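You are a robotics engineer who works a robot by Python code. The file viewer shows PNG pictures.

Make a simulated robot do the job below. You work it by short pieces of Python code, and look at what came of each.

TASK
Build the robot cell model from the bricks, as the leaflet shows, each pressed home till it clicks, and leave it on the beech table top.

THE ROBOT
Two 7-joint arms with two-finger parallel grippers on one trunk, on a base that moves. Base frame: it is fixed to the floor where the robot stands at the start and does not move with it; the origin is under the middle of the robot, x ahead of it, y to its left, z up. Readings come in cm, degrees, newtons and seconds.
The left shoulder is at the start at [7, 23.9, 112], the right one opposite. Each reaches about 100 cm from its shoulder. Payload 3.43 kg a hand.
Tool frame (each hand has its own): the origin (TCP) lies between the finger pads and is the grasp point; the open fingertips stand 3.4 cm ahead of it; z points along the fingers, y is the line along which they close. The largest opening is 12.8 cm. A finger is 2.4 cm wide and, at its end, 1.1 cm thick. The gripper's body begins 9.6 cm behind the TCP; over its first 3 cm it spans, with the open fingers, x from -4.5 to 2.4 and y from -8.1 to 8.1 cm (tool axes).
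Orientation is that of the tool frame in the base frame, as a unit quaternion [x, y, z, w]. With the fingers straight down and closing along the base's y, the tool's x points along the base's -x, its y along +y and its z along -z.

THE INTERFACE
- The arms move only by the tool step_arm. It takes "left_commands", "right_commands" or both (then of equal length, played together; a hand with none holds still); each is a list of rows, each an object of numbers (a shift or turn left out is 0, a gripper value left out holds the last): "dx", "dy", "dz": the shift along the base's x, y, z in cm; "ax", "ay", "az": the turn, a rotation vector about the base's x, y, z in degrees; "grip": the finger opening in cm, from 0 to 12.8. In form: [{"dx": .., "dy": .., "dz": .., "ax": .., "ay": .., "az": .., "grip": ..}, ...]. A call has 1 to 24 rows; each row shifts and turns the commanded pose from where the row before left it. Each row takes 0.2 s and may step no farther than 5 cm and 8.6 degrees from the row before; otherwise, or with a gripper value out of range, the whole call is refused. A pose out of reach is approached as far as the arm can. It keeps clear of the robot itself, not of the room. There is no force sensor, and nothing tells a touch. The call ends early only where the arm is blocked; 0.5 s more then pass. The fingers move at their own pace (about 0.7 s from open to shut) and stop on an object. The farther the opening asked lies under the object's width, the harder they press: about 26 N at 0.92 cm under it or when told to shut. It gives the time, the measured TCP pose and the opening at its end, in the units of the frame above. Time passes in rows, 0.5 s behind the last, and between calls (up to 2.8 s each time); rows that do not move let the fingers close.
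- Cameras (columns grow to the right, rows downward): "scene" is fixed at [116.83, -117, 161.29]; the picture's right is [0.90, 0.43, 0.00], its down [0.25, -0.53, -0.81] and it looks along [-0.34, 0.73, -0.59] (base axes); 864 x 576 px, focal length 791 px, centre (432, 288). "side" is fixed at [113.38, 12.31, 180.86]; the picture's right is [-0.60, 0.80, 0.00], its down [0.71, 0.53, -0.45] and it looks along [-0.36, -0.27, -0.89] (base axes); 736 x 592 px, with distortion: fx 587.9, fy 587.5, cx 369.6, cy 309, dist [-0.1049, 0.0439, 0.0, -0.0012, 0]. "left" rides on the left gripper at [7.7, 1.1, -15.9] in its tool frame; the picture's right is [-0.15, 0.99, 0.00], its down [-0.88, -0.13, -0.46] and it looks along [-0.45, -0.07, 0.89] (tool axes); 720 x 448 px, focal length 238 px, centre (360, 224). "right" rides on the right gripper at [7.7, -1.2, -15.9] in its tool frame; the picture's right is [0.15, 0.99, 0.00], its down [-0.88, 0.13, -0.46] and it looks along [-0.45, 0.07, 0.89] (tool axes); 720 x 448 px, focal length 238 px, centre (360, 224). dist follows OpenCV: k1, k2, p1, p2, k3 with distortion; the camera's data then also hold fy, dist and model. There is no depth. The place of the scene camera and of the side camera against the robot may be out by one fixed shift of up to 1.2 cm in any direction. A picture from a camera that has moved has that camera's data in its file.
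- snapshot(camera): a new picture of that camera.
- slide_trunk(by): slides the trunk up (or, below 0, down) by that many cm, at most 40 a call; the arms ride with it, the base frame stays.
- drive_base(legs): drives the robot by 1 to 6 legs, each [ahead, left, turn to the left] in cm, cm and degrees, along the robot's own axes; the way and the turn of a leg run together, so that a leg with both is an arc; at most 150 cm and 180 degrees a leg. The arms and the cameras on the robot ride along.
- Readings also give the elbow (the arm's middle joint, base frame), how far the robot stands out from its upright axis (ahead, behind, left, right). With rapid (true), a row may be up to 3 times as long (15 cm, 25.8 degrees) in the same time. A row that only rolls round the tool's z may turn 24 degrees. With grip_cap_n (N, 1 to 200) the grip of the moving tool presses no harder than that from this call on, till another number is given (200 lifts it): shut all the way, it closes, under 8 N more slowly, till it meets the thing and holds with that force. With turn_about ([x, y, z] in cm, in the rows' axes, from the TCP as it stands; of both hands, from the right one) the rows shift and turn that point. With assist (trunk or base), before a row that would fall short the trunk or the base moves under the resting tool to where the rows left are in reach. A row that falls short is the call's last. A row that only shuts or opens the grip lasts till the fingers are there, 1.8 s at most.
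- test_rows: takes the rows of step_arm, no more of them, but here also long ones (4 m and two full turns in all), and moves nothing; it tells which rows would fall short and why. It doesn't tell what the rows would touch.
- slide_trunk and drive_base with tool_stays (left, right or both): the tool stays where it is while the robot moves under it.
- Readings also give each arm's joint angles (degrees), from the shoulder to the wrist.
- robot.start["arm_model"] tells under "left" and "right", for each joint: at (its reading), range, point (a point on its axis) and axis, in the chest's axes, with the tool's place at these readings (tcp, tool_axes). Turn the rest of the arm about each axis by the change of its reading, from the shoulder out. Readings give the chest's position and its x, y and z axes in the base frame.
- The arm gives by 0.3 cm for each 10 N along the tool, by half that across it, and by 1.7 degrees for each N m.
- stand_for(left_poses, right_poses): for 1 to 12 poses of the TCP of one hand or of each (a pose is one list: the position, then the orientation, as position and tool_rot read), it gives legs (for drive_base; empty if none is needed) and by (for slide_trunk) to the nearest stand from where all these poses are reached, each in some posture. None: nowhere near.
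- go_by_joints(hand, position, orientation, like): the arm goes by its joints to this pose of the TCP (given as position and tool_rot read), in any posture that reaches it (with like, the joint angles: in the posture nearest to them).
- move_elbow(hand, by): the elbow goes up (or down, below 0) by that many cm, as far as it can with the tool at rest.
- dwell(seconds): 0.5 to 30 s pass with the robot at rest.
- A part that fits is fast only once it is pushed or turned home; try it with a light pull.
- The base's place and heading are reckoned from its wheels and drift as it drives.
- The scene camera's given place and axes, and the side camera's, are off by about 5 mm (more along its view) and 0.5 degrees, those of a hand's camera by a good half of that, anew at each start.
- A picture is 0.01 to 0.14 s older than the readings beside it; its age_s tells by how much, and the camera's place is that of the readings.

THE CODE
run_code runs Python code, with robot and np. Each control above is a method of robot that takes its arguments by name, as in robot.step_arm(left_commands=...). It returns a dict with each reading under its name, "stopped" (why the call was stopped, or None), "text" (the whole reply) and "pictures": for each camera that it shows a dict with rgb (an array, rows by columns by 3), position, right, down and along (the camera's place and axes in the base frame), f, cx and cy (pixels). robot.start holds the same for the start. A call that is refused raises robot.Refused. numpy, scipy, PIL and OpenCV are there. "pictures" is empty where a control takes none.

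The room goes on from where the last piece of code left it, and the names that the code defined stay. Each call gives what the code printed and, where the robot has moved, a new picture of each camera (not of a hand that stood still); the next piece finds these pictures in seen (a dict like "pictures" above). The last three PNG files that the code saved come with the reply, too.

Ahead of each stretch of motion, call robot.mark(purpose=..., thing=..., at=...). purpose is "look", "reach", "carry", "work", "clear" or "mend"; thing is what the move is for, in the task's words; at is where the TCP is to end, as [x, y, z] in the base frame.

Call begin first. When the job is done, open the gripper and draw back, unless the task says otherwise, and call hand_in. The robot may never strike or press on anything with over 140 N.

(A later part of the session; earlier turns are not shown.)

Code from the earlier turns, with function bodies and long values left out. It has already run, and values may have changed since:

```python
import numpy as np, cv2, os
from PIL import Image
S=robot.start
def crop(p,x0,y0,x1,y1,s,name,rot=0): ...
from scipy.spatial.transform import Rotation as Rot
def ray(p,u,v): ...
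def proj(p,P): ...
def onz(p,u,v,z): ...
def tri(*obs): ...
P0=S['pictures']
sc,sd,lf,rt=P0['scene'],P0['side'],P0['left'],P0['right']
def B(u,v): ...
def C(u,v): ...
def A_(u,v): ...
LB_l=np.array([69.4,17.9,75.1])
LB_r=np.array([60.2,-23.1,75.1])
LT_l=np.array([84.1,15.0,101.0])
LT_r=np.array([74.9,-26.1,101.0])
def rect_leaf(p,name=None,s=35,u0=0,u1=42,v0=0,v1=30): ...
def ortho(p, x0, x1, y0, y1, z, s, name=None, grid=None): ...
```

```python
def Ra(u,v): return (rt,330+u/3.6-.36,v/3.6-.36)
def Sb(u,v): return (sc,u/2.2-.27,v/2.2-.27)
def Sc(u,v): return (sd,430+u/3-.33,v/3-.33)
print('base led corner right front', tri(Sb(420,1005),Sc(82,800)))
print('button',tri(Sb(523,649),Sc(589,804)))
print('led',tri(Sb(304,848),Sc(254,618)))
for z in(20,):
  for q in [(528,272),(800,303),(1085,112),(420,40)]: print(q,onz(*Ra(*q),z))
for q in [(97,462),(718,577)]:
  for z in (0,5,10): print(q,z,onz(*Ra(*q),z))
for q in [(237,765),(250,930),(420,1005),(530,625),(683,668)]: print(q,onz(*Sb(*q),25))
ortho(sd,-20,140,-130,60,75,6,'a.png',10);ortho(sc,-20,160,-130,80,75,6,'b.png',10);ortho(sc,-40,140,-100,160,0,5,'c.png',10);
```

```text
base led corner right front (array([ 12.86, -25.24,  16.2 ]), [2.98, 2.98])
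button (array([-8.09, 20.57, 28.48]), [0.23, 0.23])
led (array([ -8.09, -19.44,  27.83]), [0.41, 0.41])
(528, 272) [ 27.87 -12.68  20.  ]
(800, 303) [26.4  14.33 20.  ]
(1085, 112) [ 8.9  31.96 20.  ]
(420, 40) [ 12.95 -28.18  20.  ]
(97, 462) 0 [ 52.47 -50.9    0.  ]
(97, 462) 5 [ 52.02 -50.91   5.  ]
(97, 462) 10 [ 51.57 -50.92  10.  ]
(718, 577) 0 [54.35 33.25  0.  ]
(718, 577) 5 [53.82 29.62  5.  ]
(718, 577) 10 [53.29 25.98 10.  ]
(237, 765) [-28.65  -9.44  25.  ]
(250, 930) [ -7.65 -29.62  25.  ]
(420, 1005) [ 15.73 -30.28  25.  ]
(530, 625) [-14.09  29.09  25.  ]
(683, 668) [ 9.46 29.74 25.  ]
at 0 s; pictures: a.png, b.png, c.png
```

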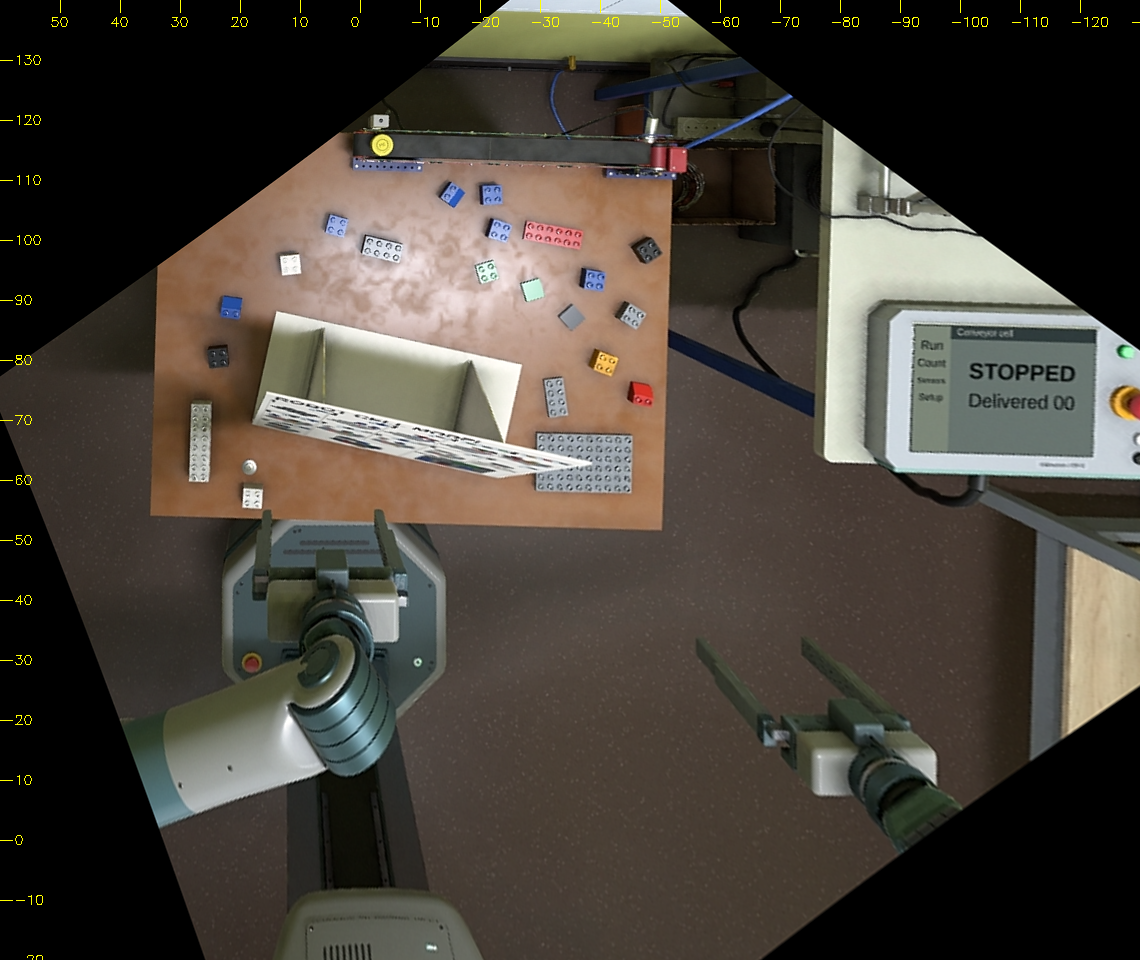

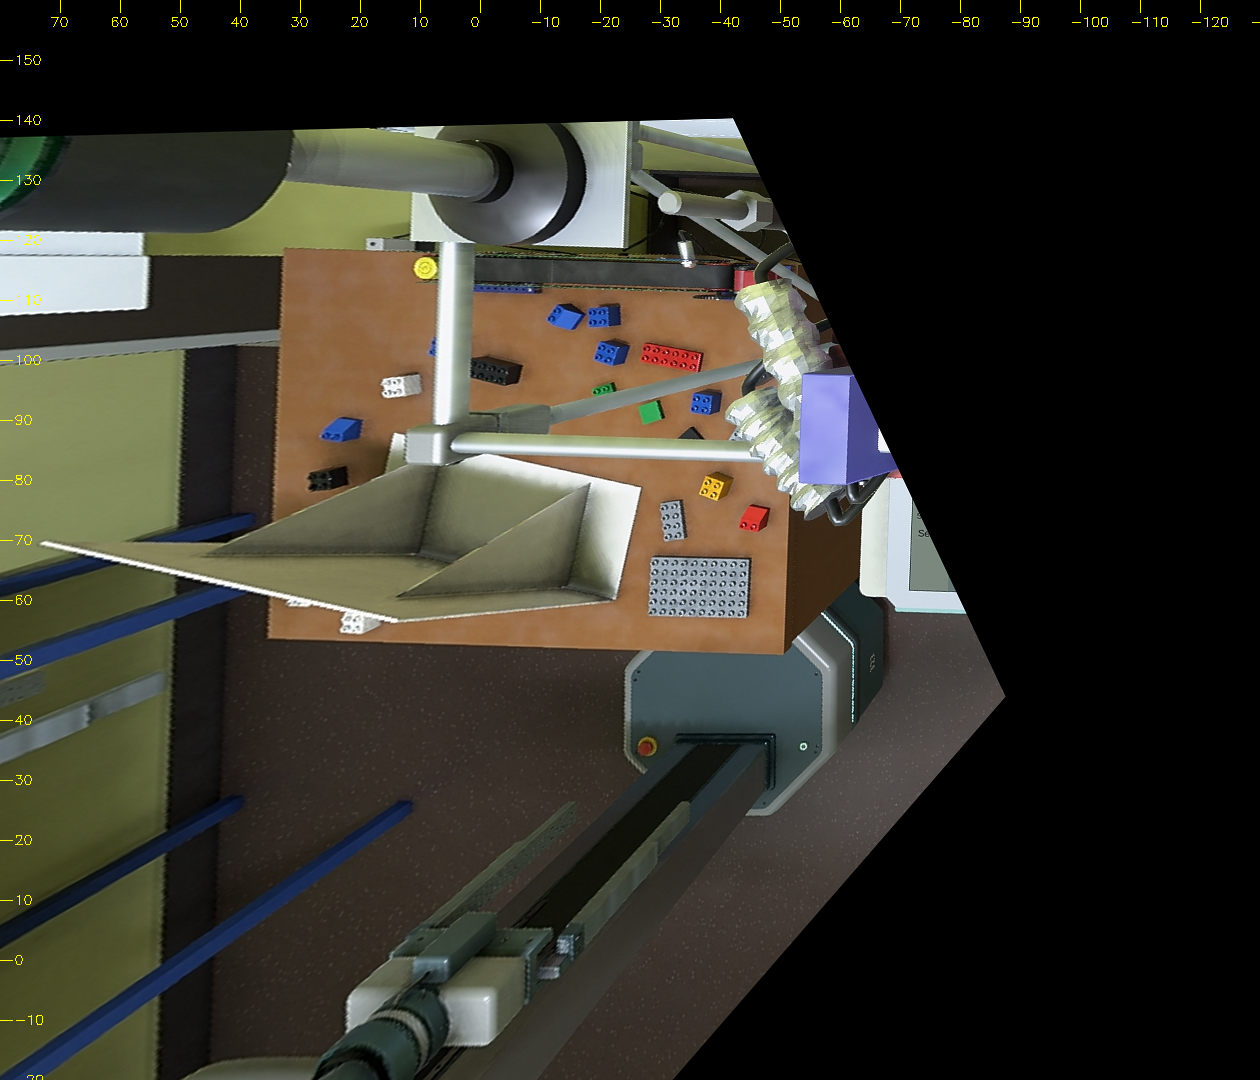

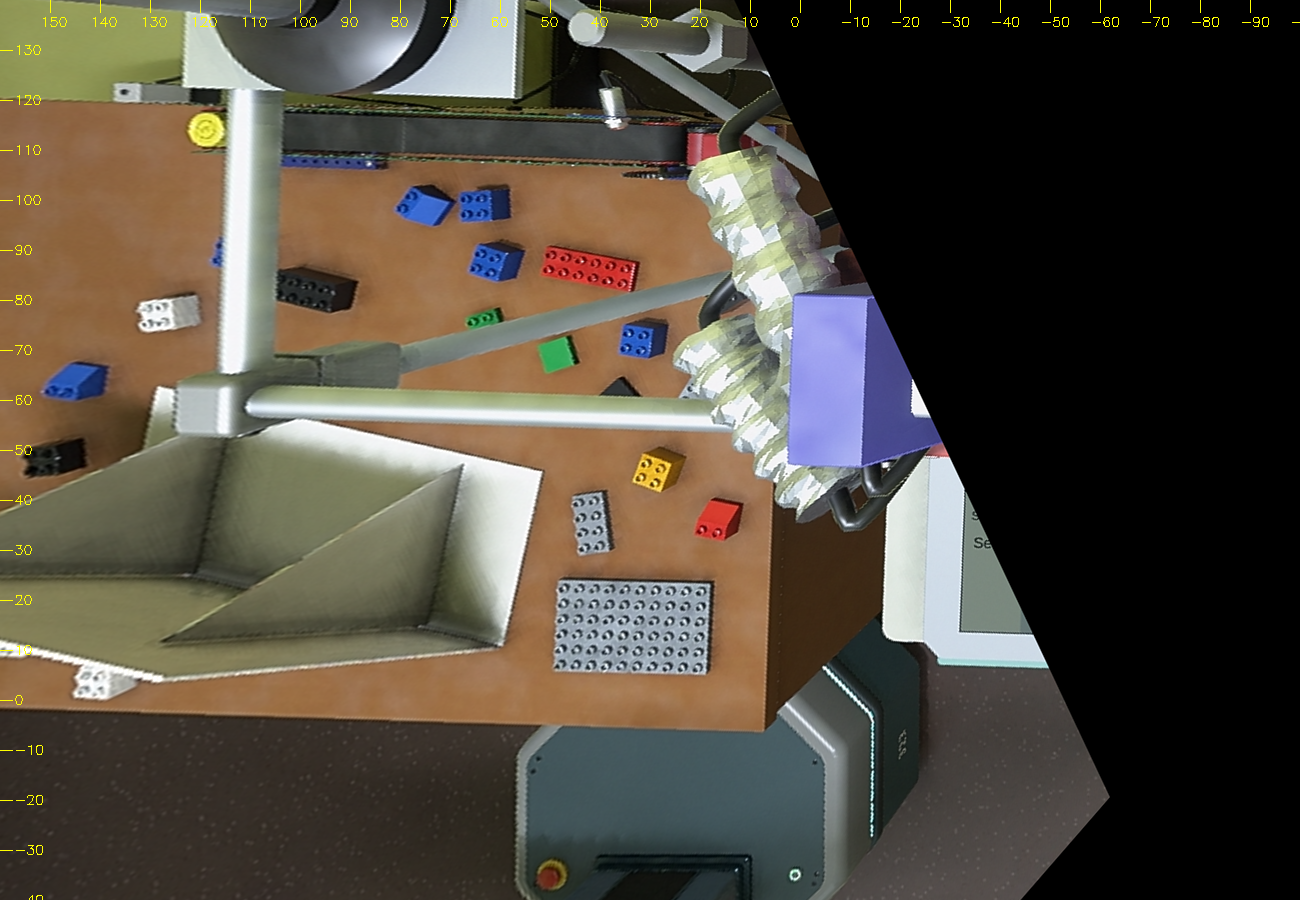

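```python
AM=S['arm_model']
from scipy.optimize import least_squares
def fk(hand,q):
    m=AM[hand]; R=np.eye(3);t=np.zeros(3);pts=[];axs=[]
    for i in range(7):
        a=np.array(m['axis'][i]);a=a/np.linalg.norm(a);p=np.array(m['point'][i])
        pts.append(R@p+t);axs.append(R@a)
        Ri=Rot.from_rotvec(a*np.radians(q[i]-m['at'][i])).as_matrix()
        t=R@(p-Ri@p)+t; R=R@Ri
    return R@np.array(m['tcp'])+t, R@np.array(m['tool_axes']).T, np.array(pts),np.array(axs)
def Rz(a): return Rot.from_euler('z',a,degrees=True).as_matrix()
R0=np.diag([-1.,1,-1])
def Rdown(yaw): return Rz(yaw)@R0
print(fk('right',[0,0,0,0,0,0,0])[:3])
print(fk('right',AM['right']['at'])[:3])
r=robot.test_rows(right_commands=[dict(dx=10,dy=12,dz=-15)])
print(r)
print(robot.stand_for(right_poses=[[107.7,-21.5,79,0,1,0,0],[63,-37,79.5,0,1,0,0],[102.6,4,79,0,1,0,0],[89,21.4,79,0,1,0,0]]))
crop(lf,290,130,425,270,9,'a.png',180)
crop(lf,100,125,290,280,7,'b.png',180)
```

```text
(array([  6.92, -23.92, -99.99]), array([[-1., -0.,  0.],
       [-0.,  1., -0.],
       [-0., -0., -1.]]), array([[  6.54, -16.15,   0.09],
       [  6.54, -23.76,   0.1 ],
       [  6.59, -23.78, -12.75],
       [  9.97, -23.83, -42.72],
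       [  6.75, -23.84, -53.5 ],
       [  6.83, -23.88, -76.39],
       [  6.85, -23.89, -81.89]]))
(array([ 48.8 , -49.58, -11.29]), array([[-1.  , -0.  ,  0.01],
       [-0.  ,  1.  , -0.  ],
       [-0.01, -0.  , -1.  ]]), array([[  6.54, -16.15,   0.09],
       [  6.54, -23.76,   0.1 ],
       [ 10.24, -36.02,  -1.03],
       [ 21.72, -63.88,  -2.29],
       [ 31.54, -61.15,   2.48],
       [ 48.63, -49.52,  12.31],
       [ 48.67, -49.53,   6.81]]))
{'stopped': None, 'text': 'every row is in reach', 'every row is in reach': '', 'pictures': {}}
{'stopped': None, 'text': 'legs: [[22.5, 0.0, 0.0], [0.0, 0.0, 60.0]]\nby: 0.0', 'legs': [[22.5, 0.0, 0.0], [0.0, 0.0, 60.0]], 'by': 0.0, 'pictures': {}}
at 0 s; pictures: scene, side, a.png, b.png
```

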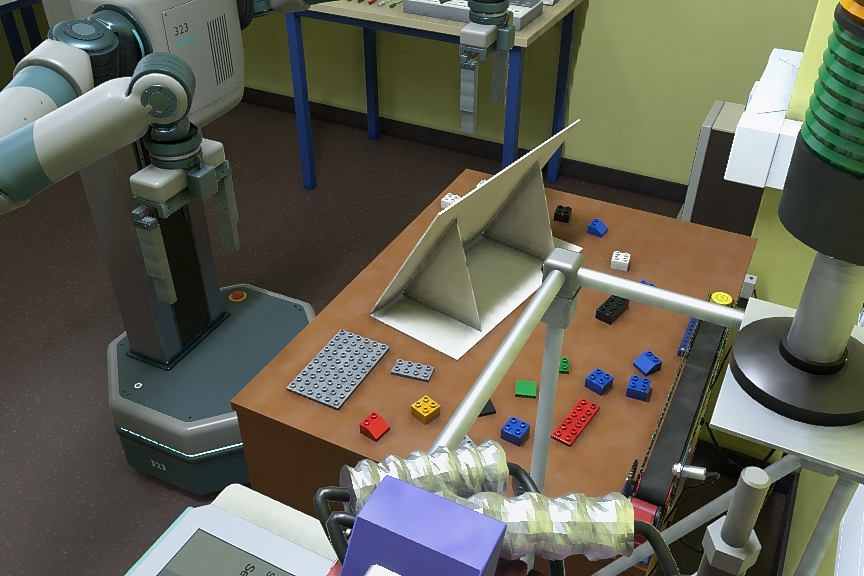

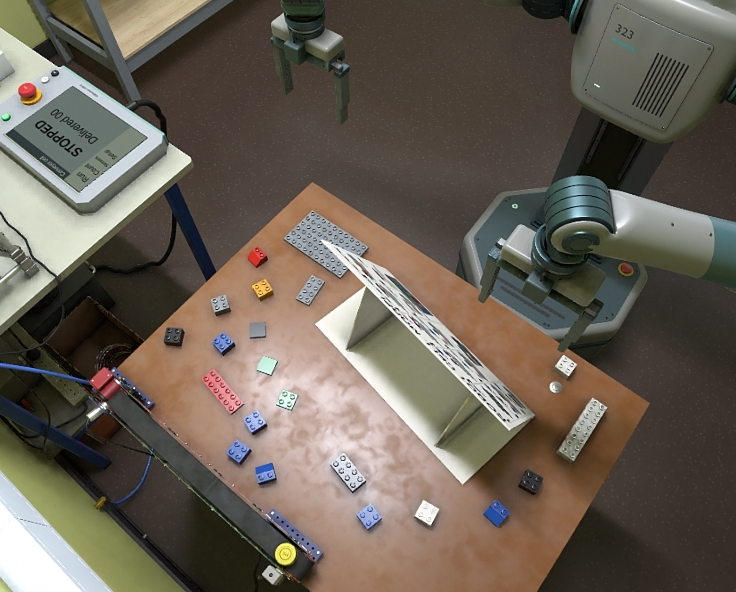

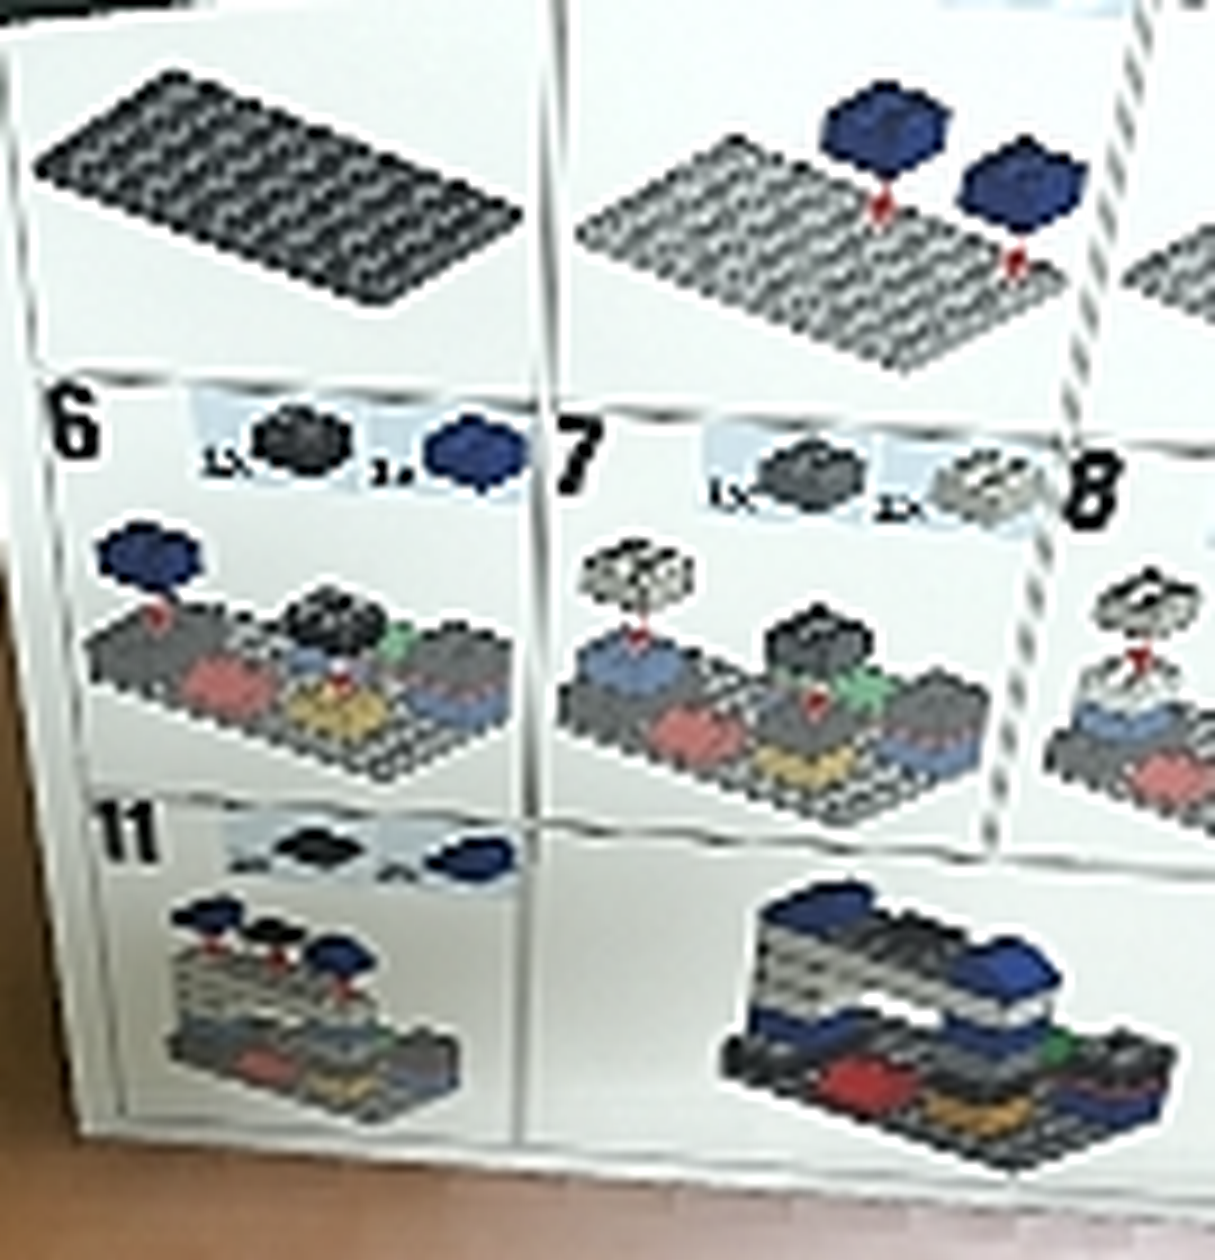

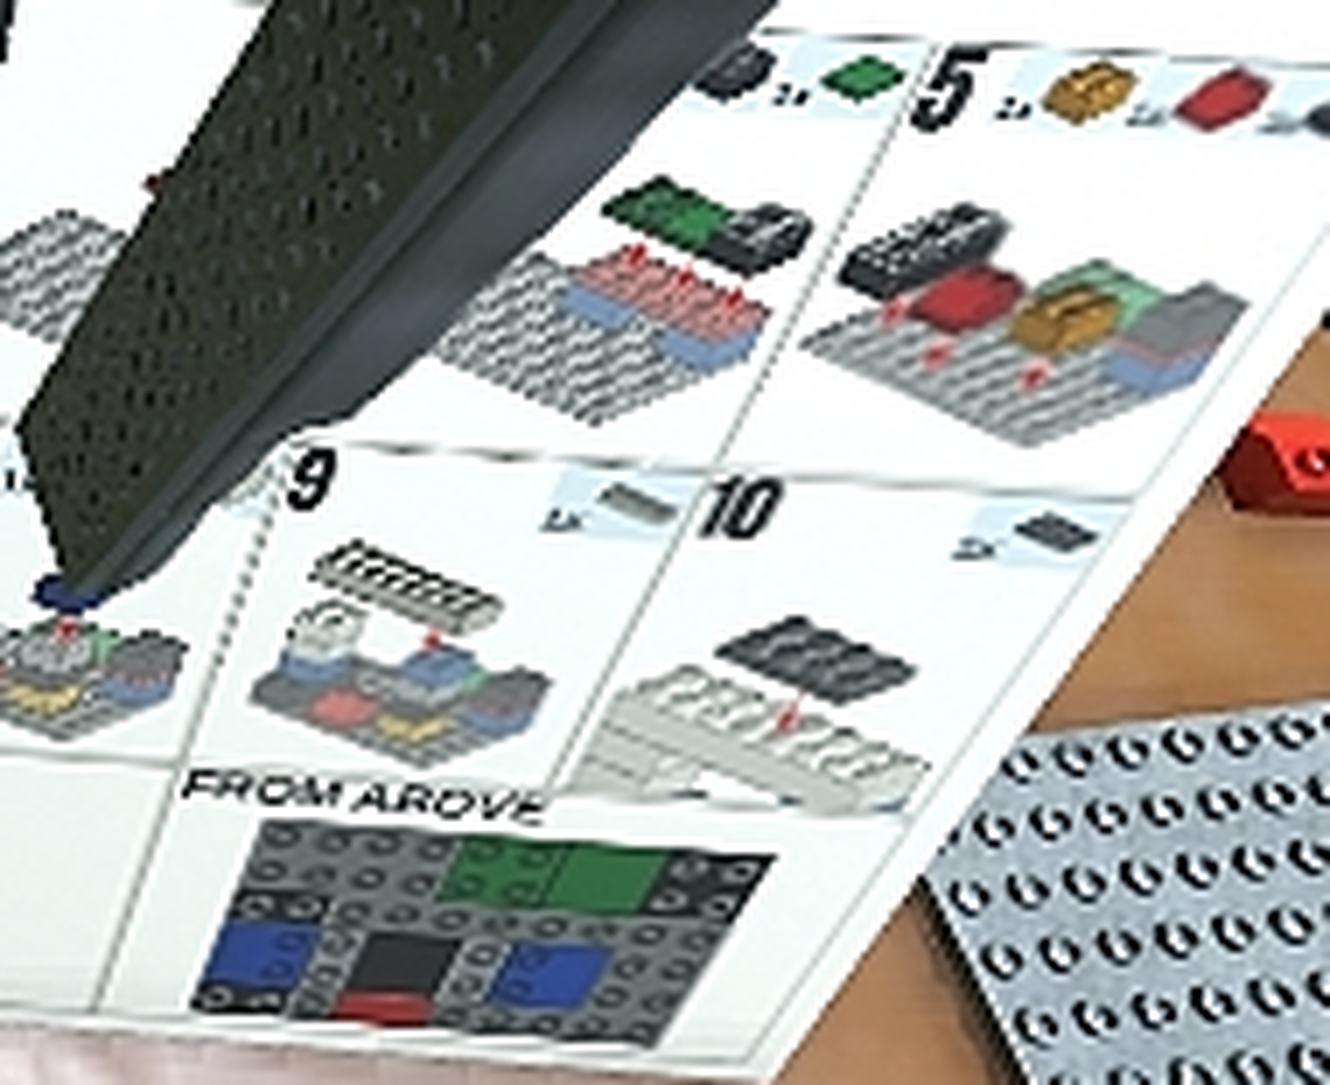

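```python
LIM=np.array(AM['right']['range'])
def chestT(st):  # st=(x,y,heading,chest z)
    return np.array([st[0],st[1],st[3]])+Rz(st[2])@np.array([0.5,0.25,0]), Rz(st[2])@np.array(S['chest axes']).T
def fkw(hand,q,T):
    c,Rc=T; p,R,pts,axs=fk(hand,q)
    return c+Rc@p,Rc@R,c+pts@Rc.T,axs@Rc.T
def swivel(pts,hand='right'):
    s,e,w=pts[1],pts[3],pts[5]; n=(w-s)/np.linalg.norm(w-s)
    up=np.array([0,0,1.])-n*n[2]; up/=np.linalg.norm(up); out=np.cross(n,up)*(1 if hand=='right' else -1)
    return np.degrees(np.arctan2((e-s)@up,(e-s)@out))
def ik(hand,p,R,T,q0,sw=None):
    q=np.array(q0,float)
    for it in range(60):
        pp,RR,pts,axs=fkw(hand,q,T)
        e=np.r_[p-pp,30*Rot.from_matrix(R@RR.T).as_rotvec()]
        J=np.vstack([np.cross(axs,pp-pts).T,30*axs.T])
        if sw is not None:
            s0=swivel(pts,hand); n=(pts[5]-pts[1]);n/=np.linalg.norm(n)
            g=np.zeros(7)
            for i in range(3):
                dq=q.copy();dq[i]+=.1; g[i]=(swivel(fkw(hand,dq,T)[2],hand)-s0)/.1
            J=np.vstack([J,10*g]);e=np.r_[e,10*np.radians(sw-s0)]
        d=J.T@np.linalg.solve(J@J.T+0.3*np.eye(len(e)),e)
        d*=min(1,.4/np.abs(d).max()); q+=np.degrees(d)
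        if np.abs(e).max()<.01: break
    return q,np.abs(e).max()
# leaflet as point cloud
_u,_v=np.meshgrid(np.linspace(0,1,43),np.linspace(0,1,31))
LEAF=((1-_v)[...,None]*((1-_u)[...,None]*LB_l+_u[...,None]*LB_r)+_v[...,None]*((1-_u)[...,None]*LT_l+_u[...,None]*LT_r)).reshape(-1,3)
def segd(P,a,b):
    t=np.clip((P-a)@(b-a)/((b-a)@(b-a)),0,1); return np.linalg.norm(P-a-t[:,None]*(b-a),axis=1).min()
def boxd(P,p,R,lo,hi):
    L=(P-p)@R; return np.linalg.norm(np.maximum(0,np.maximum(np.array(lo)-L,L-np.array(hi))),axis=1).min()
def handclear(p,R,P=LEAF,w=12.8):
    return dict(fing=boxd(P,p,R,[-1.2,-w/2-1.7,-9.6],[1.2,w/2+1.7,3.4]),body=boxd(P,p,R,[-4.5,-8.1,-17],[3,8.1,-9.6]),cam=boxd(P,p,R,[0,-4,-19],[9.5,2,-14]),fl=segd(P,p+R@[0,0,-17],p+R@[0,0,-23.6])-5.5)
def armclear(pts,P=LEAF):
    return dict(up=segd(P,pts[1],pts[3])-6.5,fore=segd(P,pts[3],pts[5])-5.5)
BR={'blue1':(94,-38),'blue2':(102,-22.7),'blue3':(107.7,-21.5),'blue4':(102.6,4),'red6':(101,-31.5),'blk1':(98.5,-47),'blk24':(98.7,-3.5),'white1':(96,11.6),'bs1':(107.7,-15),'bs2':(89,21.4),'blk2':(81,23.5),'beam':(66.5,26.5),'white2':(57.5,18),'pl_r':(66,-43),'pl_l':(61,-30.5)}
def evalst(st,sws=(0,20,40)):
    T=chestT(st); print('stand',st)
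    for n,(x,y) in BR.items():
        s=f'{n:7s}'
        for sw in sws:
            q,e=ik('right',np.array([x,y,78.7]),Rdown(0),T,[80,50,-70,70,-87,90,-100],sw)
            c=armclear(fkw('right',q,T)[2]); m=np.minimum(q-LIM[:,0],LIM[:,1]-q)[:6]
            s+=f' | e{e:3.1f} clr{min(c.values()):5.1f} m{m.min():4.0f}(j{m.argmin()+1}) {np.round(q).astype(int)}'
        print(s)
print(swivel(fkw('right',AM['right']['at'],chestT((0,0,0,112)))[2]),swivel(fkw('left',AM['left']['at'],chestT((0,0,0,112)))[2],'left'))
evalst((19.5,-10,45,125),(0,30))
```

```text
-21.64669551937071 -5.557051394638645
stand (19.5, -10, 45, 125)
blue1   | e0.0 clr 14.7 m  32(j1) [ -34   69   22   88 -107   76 -145] | e0.0 clr 15.9 m   9(j3) [ 101   94 -138   88  -90   53 -141]
blue2   | e0.0 clr 10.4 m  40(j6) [  29   70  -42   75 -104   75 -137] | e0.0 clr 14.4 m  30(j3) [  81   74 -117   75  -82   55 -136]
blue3   | e0.0 clr  8.9 m  41(j6) [  46   65  -58   57 -100   74 -146] | e0.0 clr 13.8 m  34(j3) [  77   66 -113   57  -75   58 -147]
blue4   | e0.0 clr  5.8 m  41(j6) [  65   46  -80   57 -100   74 -124] | e0.0 clr 11.2 m  27(j3) [  83   44 -120   57  -74   58 -124]
red6    | e0.0 clr 13.4 m  40(j6) [   4   73  -16   75 -104   75 -145] | e0.0 clr 16.0 m  39(j3) [  72   82 -108   75  -82   55 -144]
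blk1    | e0.0 clr 20.6 m  35(j1) [ -31   70   22   70 -103   75 -163] | e0.0 clr 22.1 m -13(j3) [ 124   96 -160   70  -80   56 -162]
blk24   | e0.0 clr  6.3 m  40(j6) [  56   58  -72   76 -104   75 -118] | e0.0 clr 11.4 m  25(j3) [  86   56 -122   76  -83   55 -116]
white1  | e0.0 clr  5.1 m  40(j6) [  67   41  -84   65 -102   75 -110] | e0.0 clr  6.5 m  25(j3) [  85   38 -122   65  -78   57 -110]
bs1     | e0.0 clr  7.1 m  41(j6) [  54   60  -66   56 -100   74 -141] | e0.0 clr 12.8 m  32(j3) [  79   60 -115   56  -74   59 -142]
bs2     | e0.0 clr -1.0 m  41(j6) [  70   31  -89   65 -102   74 -100] | e0.0 clr  0.3 m  24(j3) [  85   27 -123   65  -77   57 -100]
blk2    | e0.0 clr -0.6 m  40(j6) [  70   30  -91   76 -105   75  -86] | e0.0 clr  1.2 m  22(j3) [  87   25 -125   76  -83   55  -85]
beam    | e0.0 clr  4.1 m  39(j6) [  71   23  -97   90 -108   76  -64] | e0.0 clr 10.8 m  20(j3) [  89   16 -127   90  -91   53  -60]
white2  | e0.0 clr  2.8 m  32(j4) [  69   27 -102  112 -116   79  -45] | e0.0 clr 13.1 m  17(j3) [  90   17 -130  112 -107   53  -34]
pl_r    | e0.0 clr 13.6 m   1(j1) [ -65   34   47  129 -124   82 -142] | e0.0 clr 13.6 m  11(j3) [  92  129 -136  129 -123   58 -125]
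pl_l    | e0.0 clr  8.2 m   1(j4) [ -57   41   26  143 -136   88 -116] | e0.0 clr  8.2 m -11(j3) [ 106  116 -158  143 -140   68  -93]
at 0 s; pictures: none, as the robot has not moved
```

```python
def armclear(pts,P=LEAF):
    return dict(up=segd(P,pts[1],pts[3])-6.0,fore=segd(P,pts[3],pts[5])-4.5)
def ikpath(hand,q,T,p1,R1,n=None,w=None):
    p0,Ra_,_,_=fkw(hand,q,T); rv=Rot.from_matrix(R1@Ra_.T).as_rotvec()
    n=n or max(2,int(np.linalg.norm(p1-p0)/2)); out=[]
    for t in np.linspace(0,1,n+1)[1:]:
        q,e=ik(hand,p0+(p1-p0)*t,Rot.from_rotvec(rv*t).as_matrix()@Ra_,T,q); out.append((q,e))
    return out
def swtable(st,pts_):
    T=chestT(st); print('stand',st,'shoulder',fkw('right',AM['right']['at'],T)[2][1])
    for n,P in pts_.items():
        s=f'{n:7s}'; q=np.array([30,40,-20,80,-87,90,-100.])
        for sw in (-80,-60,-40,-20,0,20,40):
            q,e=ik('right',np.array(P),Rdown(-90),T,q,sw)
            c=armclear(fkw('right',q,T)[2]); m=np.minimum(q-LIM[:,0],LIM[:,1]-q)[:6]
            s+=f' |{sw:3d}: '+(f'c{min(c.values()):4.1f} m{m.min():3.0f}j{m.argmin()+1}' if e<.1 else '   ---      ')
        print(s)
PT={k:(*BR[k],78.7) for k in('blue3','blue4','blk1','blk24','white1','bs2','blk2','beam','white2')}
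PT.update(pl_r=(66,-43,80),pl_l=(61.5,-30.5,80),pl_hi=(61.5,-30.5,95),gplate=(74,-32,78.7),rs=(75,-46,78.7))
for st in [(20,0,45,128),(20,-5,45,132),(18.5,-5,33,124)]: swtable(st,PT)
```

```text
stand (20, 0, 45, 128) shoulder [ 41.6  -11.65 128.04]
blue3   |-80: c-4.3 m -7j5 |-60: c-3.9 m 12j5 |-40: c-1.7 m 26j6 |-20: c 2.8 m 34j6 |  0: c 7.5 m 43j6 | 20: c11.7 m 50j4 | 40: c15.3 m 29j3
blue4   |-80: c-4.1 m -6j5 |-60: c-4.2 m 12j5 |-40: c-4.0 m 22j6 |-20: c 1.0 m 31j6 |  0: c 7.1 m 43j6 | 20: c11.8 m 45j3 | 40: c13.4 m 16j3
blk1    |-80: c 1.7 m -7j5 |-60: c 6.2 m 12j5 |-40: c10.3 m 26j6 |-20: c13.6 m 34j6 |  0: c15.9 m 37j1 | 20: c17.6 m 31j1 | 40: c18.7 m 30j1
blk24   |-80: c-4.3 m -6j5 |-60: c-4.2 m  9j6 |-40: c-4.1 m 18j6 |-20: c-0.7 m 29j6 |  0: c 6.5 m 42j6 | 20: c11.2 m 50j3 | 40: c12.6 m 12j3
white1  |-80: c-4.2 m -6j5 |-60: c-4.2 m 10j6 |-40: c-4.3 m 19j6 |-20: c-0.3 m 29j6 |  0: c 6.2 m 42j6 | 20: c 7.5 m 40j3 | 40: c 7.8 m 12j3
bs2     |-80: c-3.5 m -6j5 |-60: c-4.2 m  9j6 |-40: c-4.1 m 18j6 |-20: c-1.1 m 29j6 |  0: c 0.4 m 42j6 | 20: c 1.5 m 36j3 | 40: c 2.4 m 12j3
blk2    |-80: c 2.1 m -6j5 |-60: c 0.9 m  5j6 |-40: c-2.1 m 14j6 |-20: c-1.9 m 27j6 |  0: c 0.3 m 41j6 | 20: c 1.7 m 33j3 | 40: c 3.1 m 10j3
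beam    |-80: c 9.9 m -6j5 |-60: c 3.5 m  1j6 |-40: c-0.6 m 11j6 |-20: c-2.1 m 24j6 |  0: c 4.9 m 39j6 | 20: c 9.5 m 27j3 | 40: c12.7 m  8j3
white2  |-80: c11.6 m-10j6 |-60: c 4.0 m -4j6 |-40: c-1.1 m  7j6 |-20: c-3.2 m 20j4 |  0: c 3.2 m 20j4 | 20: c10.3 m 20j4 | 40: c15.3 m  4j3
pl_r    |-80: c12.2 m-10j6 |-60: c14.8 m -4j6 |-40: c14.8 m  7j6 |-20: c14.8 m 13j1 |  0: c14.8 m -1j1 | 20: c14.8 m-15j1 | 40: c14.8 m-29j1
pl_l    |-80: c 9.3 m-13j6 |-60: c 9.3 m -7j6 |-40: c 9.3 m  4j6 |-20: c 9.3 m 10j4 |  0: c 9.3 m  2j1 | 20: c 9.3 m-10j1 | 40: c 9.3 m-23j1
pl_hi   |-80: c11.1 m-45j6 |-60: c17.4 m-31j6 |-40: c18.1 m-13j6 |-20: c18.1 m -4j4 |  0: c18.1 m-11j1 | 20: c18.1 m-30j1 | 40: c18.1 m-52j1
gplate  |-80: c 1.3 m -9j6 |-60: c 1.6 m -3j6 |-40: c 1.6 m  8j6 |-20: c 1.6 m 20j1 |  0: c 1.6 m  7j1 | 20: c 1.6 m -8j1 | 40: c 1.6 m-29j1
rs      |-80: c 9.2 m -6j5 |-60: c13.7 m  2j6 |-40: c15.2 m 12j6 |-20: c15.4 m 17j1 |  0: c15.4 m  3j1 | 20: c15.4 m-12j1 | 40: c15.4 m-28j1
stand (20, -5, 45, 132) shoulder [ 41.6  -16.65 132.04]
blue3   |-80: c-2.3 m -7j5 |-60: c-1.5 m 11j5 |-40: c 1.4 m 29j5 |-20: c 5.5 m 38j6 |  0: c 9.6 m 46j4 | 20: c13.4 m 46j4 | 40: c16.5 m 33j3
blue4   |-80: c-3.3 m -7j5 |-60: c-2.1 m 11j5 |-40: c-0.3 m 28j5 |-20: c 3.8 m 36j6 |  0: c 8.8 m 46j6 | 20: c11.9 m 46j3 | 40: c13.1 m 20j3
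blk1    |-80: c 4.2 m -7j5 |-60: c 9.0 m 11j5 |-40: c13.2 m 28j5 |-20: c16.2 m 37j6 |  0: c18.6 m 45j1 | 20: c20.2 m 43j1 | 40: c21.1 m 53j4
blk24   |-80: c-4.0 m -7j5 |-60: c-4.4 m 11j5 |-40: c-2.5 m 23j6 |-20: c 2.0 m 33j6 |  0: c 8.6 m 45j6 | 20: c11.7 m 50j3 | 40: c12.8 m 17j3
white1  |-80: c-4.3 m -7j5 |-60: c-3.8 m 11j5 |-40: c-1.4 m 25j6 |-20: c 2.6 m 35j6 |  0: c 6.4 m 45j6 | 20: c 7.4 m 41j3 | 40: c 7.7 m 16j3
bs2     |-80: c-3.2 m -7j5 |-60: c-3.6 m 11j5 |-40: c-2.4 m 25j6 |-20: c-0.8 m 34j6 |  0: c 0.5 m 45j6 | 20: c 1.5 m 36j3 | 40: c 2.2 m 14j3
blk2    |-80: c 2.4 m -7j5 |-60: c 1.4 m 11j5 |-40: c 0.5 m 21j6 |-20: c 0.5 m 32j6 |  0: c 0.9 m 44j6 | 20: c 2.0 m 33j3 | 40: c 3.2 m 12j3
beam    |-80: c11.8 m -7j5 |-60: c 6.0 m  9j6 |-40: c 2.2 m 18j6 |-20: c 1.4 m 29j6 |  0: c 7.2 m 43j6 | 20: c10.8 m 28j3 | 40: c13.3 m  9j3
white2  |-80: c12.8 m -7j5 |-60: c 5.7 m  3j6 |-40: c 1.0 m 13j6 |-20: c-0.6 m 26j6 |  0: c 5.7 m 31j4 | 20: c12.1 m 22j3 | 40: c16.6 m  5j3
pl_r    |-80: c13.6 m -7j5 |-60: c14.8 m  1j6 |-40: c14.8 m 11j6 |-20: c14.8 m 16j1 |  0: c14.8 m  4j1 | 20: c14.8 m -8j1 | 40: c14.8 m-21j1
pl_l    |-80: c 9.3 m -9j5 |-60: c 9.3 m  0j6 |-40: c 9.3 m  9j6 |-20: c 9.3 m 11j4 |  0: c 9.3 m  8j1 | 20: c 9.3 m -1j1 | 40: c 9.3 m-10j1
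pl_hi   |-80: c15.5 m-38j6 |-60: c17.8 m-27j6 |-40: c18.1 m-11j6 |-20: c18.1 m -6j4 |  0: c18.1 m -6j4 | 20: c18.1 m-22j1 | 40: c18.1 m-46j1
gplate  |-80: c 1.5 m -7j5 |-60: c 1.6 m  3j6 |-40: c 1.6 m 12j6 |-20: c 1.6 m 25j1 |  0: c 1.6 m 14j1 | 20: c 1.6 m  3j1 | 40: c 1.6 m-13j1
rs      |-80: c11.0 m -7j5 |-60: c14.5 m  6j6 |-40: c15.4 m 15j6 |-20: c15.4 m 20j1 |  0: c15.4 m  8j1 | 20: c15.4 m -5j1 | 40: c15.4 m-20j1
stand (18.5, -5, 33, 124) shoulder [ 37.21 -20.88 124.04]
blue3   |-80: c-4.2 m -6j5 |-60: c-3.8 m 13j5 |-40: c-0.7 m 26j6 |-20: c 2.9 m 33j6 |  0: c 6.3 m 40j4 | 20: c 9.4 m 40j4 | 40: c11.9 m 20j3
blue4   |-80: c-4.2 m -6j5 |-60: c-3.2 m 13j5 |-40: c-1.8 m 25j6 |-20: c 1.0 m 32j6 |  0: c 4.8 m 41j6 | 20: c 8.4 m 38j3 | 40: c10.0 m 16j3
blk1    |-80: c 6.1 m -6j5 |-60: c11.3 m 13j5 |-40: c15.4 m 21j6 |-20: c17.9 m 30j6 |  0: c19.7 m 40j6 | 20: c20.7 m 51j6 | 40: c21.2 m 17j3
blk24   |-80: c-4.1 m -6j5 |-60: c-4.2 m 10j6 |-40: c-4.3 m 18j6 |-20: c-1.1 m 28j6 |  0: c 5.1 m 40j6 | 20: c 9.8 m 38j3 | 40: c11.3 m 13j3
white1  |-80: c-4.1 m -6j5 |-60: c-4.2 m 13j5 |-40: c-3.1 m 22j6 |-20: c-0.1 m 30j6 |  0: c 4.2 m 40j6 | 20: c 6.0 m 36j3 | 40: c 6.6 m 14j3
bs2     |-80: c-3.3 m -6j5 |-60: c-4.0 m 13j5 |-40: c-3.2 m 21j6 |-20: c-1.7 m 30j6 |  0: c-0.5 m 40j6 | 20: c 0.4 m 34j3 | 40: c 1.2 m 14j3
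blk2    |-80: c 2.2 m -6j5 |-60: c 1.3 m  9j6 |-40: c 0.5 m 17j6 |-20: c 0.1 m 27j6 |  0: c 0.9 m 39j6 | 20: c 1.9 m 32j3 | 40: c 2.9 m 13j3
beam    |-80: c10.5 m -5j5 |-60: c 5.2 m  2j6 |-40: c 1.9 m 12j6 |-20: c 1.2 m 24j6 |  0: c 5.0 m 37j2 | 20: c11.0 m 29j3 | 40: c13.6 m 12j3
white2  |-80: c10.8 m-13j6 |-60: c 4.0 m -6j6 |-40: c-0.1 m  6j6 |-20: c-1.3 m 20j6 |  0: c 3.3 m 32j4 | 20: c11.9 m 26j3 | 40: c17.0 m 10j3
pl_r    |-80: c14.4 m-19j6 |-60: c14.8 m-11j6 |-40: c14.8 m  1j6 |-20: c14.8 m 16j6 |  0: c14.8 m  5j1 | 20: c14.8 m-15j1 | 40: c14.8 m-48j1
pl_l    |-80: c 9.3 m-21j6 |-60: c 9.3 m-14j6 |-40: c 9.3 m -2j6 |-20: c 9.3 m  4j4 |  0: c 9.3 m  4j4 | 20: c 9.3 m  2j1 | 40: c 9.3 m-69j1
pl_hi   |-80: c 9.2 m-53j6 |-60: c16.4 m-35j6 |-40: c17.9 m-15j6 |-20: c18.1 m -7j4 |  0: c18.1 m -7j4 | 20: c18.1 m-54j1 | 40: c18.0 m-95j1
gplate  |-80: c 1.6 m-15j6 |-60: c 1.6 m -8j6 |-40: c 1.6 m  3j6 |-20: c 1.6 m 18j6 |  0: c 1.6 m 23j4 | 20: c 1.6 m 16j1 | 40: c 1.6 m 23j4
rs      |-80: c12.5 m-12j6 |-60: c15.3 m -5j6 |-40: c15.4 m  6j6 |-20: c15.4 m 20j6 |  0: c15.4 m 12j1 | 20: c15.4 m-11j1 | 40: c15.4 m-57j1
at 0 s; pictures: none, as the robot has not moved
```

```python
PT.update(pl_hi=(61.5,-30.5,92))
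def score(st,verbose=False):
    T=chestT(st); res={}
    q=np.array([30,40,-20,80,-87,90,-100.])
    for n in ['pl_r','pl_l','pl_hi','rs','blk1','blue3','blue4','white1','bs2','blk2','beam','white2']:
        best=None
        for sw in ((-25,-10) if n in('pl_r','pl_l','pl_hi','rs') else (10,)):
            q,e=ik('right',np.array(PT[n]),Rdown(-90),T,q,sw)
            m=np.minimum(q-LIM[:,0],LIM[:,1]-q)[:6]; m[3]=min(q[3]-15,144-q[3])
            v=(round(m.min()) if e<.1 else -99,int(m.argmin()+1),round(min(armclear(fkw('right',q,T)[2]).values()),1))
            if best is None or v>best: best=v
        res[n]=best
    return res
for hd,x in((45,20),(37,19)):
  for y0 in(-16,-10,-4):
    for z in(132,136,140):
        r=score((x,y0,hd,z)); print(hd,y0,z,' '.join(f'{k}:{v[0]}j{v[1]}' for k,v in r.items()),'| clr',r['bs2'][2],r['blk2'][2])
```

```text
45 -16 132 pl_r:16j4 pl_l:6j4 pl_hi:-9j4 rs:22j6 blk1:51j6 blue3:32j4 blue4:21j4 white1:29j4 bs2:24j4 blk2:40j2 beam:34j2 white2:34j3 | clr 0.3 2.0
45 -16 136 pl_r:21j5 pl_l:12j4 pl_hi:-4j4 rs:27j6 blk1:48j4 blue3:23j4 blue4:4j4 white1:19j4 bs2:10j4 blk2:32j4 beam:32j2 white2:32j3 | clr 0.4 2.5
45 -16 140 pl_r:19j1 pl_l:13j5 pl_hi:1j4 rs:24j5 blk1:40j4 blue3:7j4 blue4:-99j3 white1:-99j3 bs2:-99j3 blk2:-497j3 beam:-503j3 white2:-508j3 | clr 1.2 3.0
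45 -10 132 pl_r:19j6 pl_l:8j4 pl_hi:-6j4 rs:23j6 blk1:45j1 blue3:34j4 blue4:33j4 white1:42j4 bs2:42j4 blk2:44j3 beam:38j3 white2:33j3 | clr 0.8 1.6
45 -10 136 pl_r:22j1 pl_l:14j4 pl_hi:-2j4 rs:27j1 blk1:41j4 blue3:25j4 blue4:24j4 white1:35j4 bs2:34j4 blk2:44j3 beam:37j3 white2:32j3 | clr 0.9 2.1
45 -10 140 pl_r:21j5 pl_l:15j5 pl_hi:3j4 rs:26j5 blk1:32j4 blue3:10j4 blue4:9j4 white1:26j4 bs2:24j4 blk2:41j4 beam:37j3 white2:31j3 | clr 1.0 2.5
45 -4 132 pl_r:19j1 pl_l:12j4 pl_hi:-2j4 rs:23j1 blk1:38j4 blue3:33j4 blue4:41j4 white1:51j6 bs2:49j3 blk2:45j3 beam:38j3 white2:30j4 | clr 1.0 1.4
45 -4 136 pl_r:21j1 pl_l:17j4 pl_hi:2j4 rs:26j1 blk1:30j4 blue3:23j4 blue4:34j4 white1:45j4 bs2:47j4 blk2:45j3 beam:37j3 white2:31j3 | clr 1.1 1.8
45 -4 140 pl_r:23j1 pl_l:16j1 pl_hi:6j4 rs:28j1 blk1:19j4 blue3:7j4 blue4:24j4 white1:38j4 bs2:40j4 blk2:46j3 beam:37j3 white2:31j3 | clr 1.2 2.3
37 -16 132 pl_r:18j4 pl_l:9j4 pl_hi:-5j4 rs:29j1 blk1:48j4 blue3:15j4 blue4:-99j3 white1:-99j3 bs2:-99j3 blk2:-499j3 beam:-503j3 white2:-507j3 | clr 0.9 2.8
37 -16 136 pl_r:23j4 pl_l:15j4 pl_hi:-1j4 rs:32j1 blk1:42j4 blue3:-99j3 blue4:-99j3 white1:-99j3 bs2:-99j3 blk2:-500j3 beam:-505j3 white2:-509j3 | clr 4.5 3.5
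37 -16 140 pl_r:24j5 pl_l:16j5 pl_hi:4j4 rs:32j5 blk1:33j4 blue3:-99j3 blue4:-99j3 white1:-99j3 bs2:-99j3 blk2:-99j3 beam:17j2 white2:27j2 | clr 9.4 2.0
37 -10 132 pl_r:19j6 pl_l:10j4 pl_hi:-4j4 rs:24j1 blk1:42j4 blue3:19j4 blue4:12j4 white1:26j4 bs2:24j4 blk2:36j2 beam:31j2 white2:32j3 | clr 0.2 2.1
37 -10 136 pl_r:24j6 pl_l:16j4 pl_hi:0j4 rs:28j6 blk1:35j4 blue3:-4j4 blue4:-99j4 white1:15j4 bs2:12j4 blk2:34j2 beam:30j2 white2:31j3 | clr 0.4 2.6
37 -10 140 pl_r:23j1 pl_l:17j5 pl_hi:5j4 rs:31j1 blk1:25j4 blue3:-99j3 blue4:-99j3 white1:-99j4 bs2:-99j3 blk2:-139j3 beam:-145j3 white2:-150j3 | clr 3.1 3.1
37 -4 132 pl_r:20j6 pl_l:13j4 pl_hi:-1j4 rs:25j6 blk1:33j4 blue3:19j4 blue4:26j4 white1:39j4 bs2:41j4 blk2:42j3 beam:36j3 white2:31j3 | clr 0.6 1.8
37 -4 136 pl_r:25j6 pl_l:18j4 pl_hi:3j4 rs:29j6 blk1:24j4 blue3:-99j5 blue4:-99j5 white1:-104j5 bs2:-105j5 blk2:-111j5 beam:-119j5 white2:-133j5 | clr 0.7 2.3
37 -4 140 pl_r:24j5 pl_l:19j5 pl_hi:8j4 rs:29j5 blk1:9j4 blue3:-99j3 blue4:-99j4 white1:-128j3 bs2:-134j3 blk2:-137j3 beam:-145j3 white2:-150j3 | clr 0.9 2.7
at 0 s; pictures: none, as the robot has not moved
```

```python
LOG=[]
def show(r,keys=('stopped','clock','right_position','right_tool_rot','right_width','right_joint angles','right_elbow','chest position','robot x, y, heading')):
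    print({k:r.get(k) for k in keys})
robot.mark(purpose='reach',thing='blue 2x2 brick',at=[94,-38,78.8])
r=robot.slide_trunk(by=23); print(r['text']); LOG.append(r)
s1=robot.snapshot(camera='left'); print(s1.keys(), s1['text'])
rect_leaf(s1['pictures']['left'],'a.png');
s2=robot.snapshot(camera='right')
```

```text
clock: 3.4
left_position: [68.77, 6.97, 126.91]
left_tool_rot: [0.0, 1.0, 0.0, -0.001]
left_width: 12.79
left_joint angles: [99.3, 16.8, -80.3, 73.7, -84.9, 104.2, -121.6]
left_elbow: [48.19, 33.14, 142.02]
right_position: [49.71, -49.89, 122.93]
right_tool_rot: [-0.001, 1.0, 0.0, -0.001]
right_width: 12.79
right_joint angles: [71.8, 72.4, -47.3, 107.9, -87.5, 115.6, -145.9]
right_elbow: [22.2, -63.91, 132.24]
trunk travel left (down, up): [-83.0, 11.0]
robot x, y, heading: [-0.1, -0.43, 0.1]
stands out: [74.1, 29.9, 40.9, 72.3]
chest position: [0.57, -0.28, 134.82]
chest axes: [[1.0, 0.0, -0.0042], [0.0, 1.0, 0.0017], [0.0042, -0.0017, 1.0]]
dict_keys(['stopped', 'text', 'taken', 'pictures']) taken
at 3 s; pictures: scene, right, left, side, a.png
```

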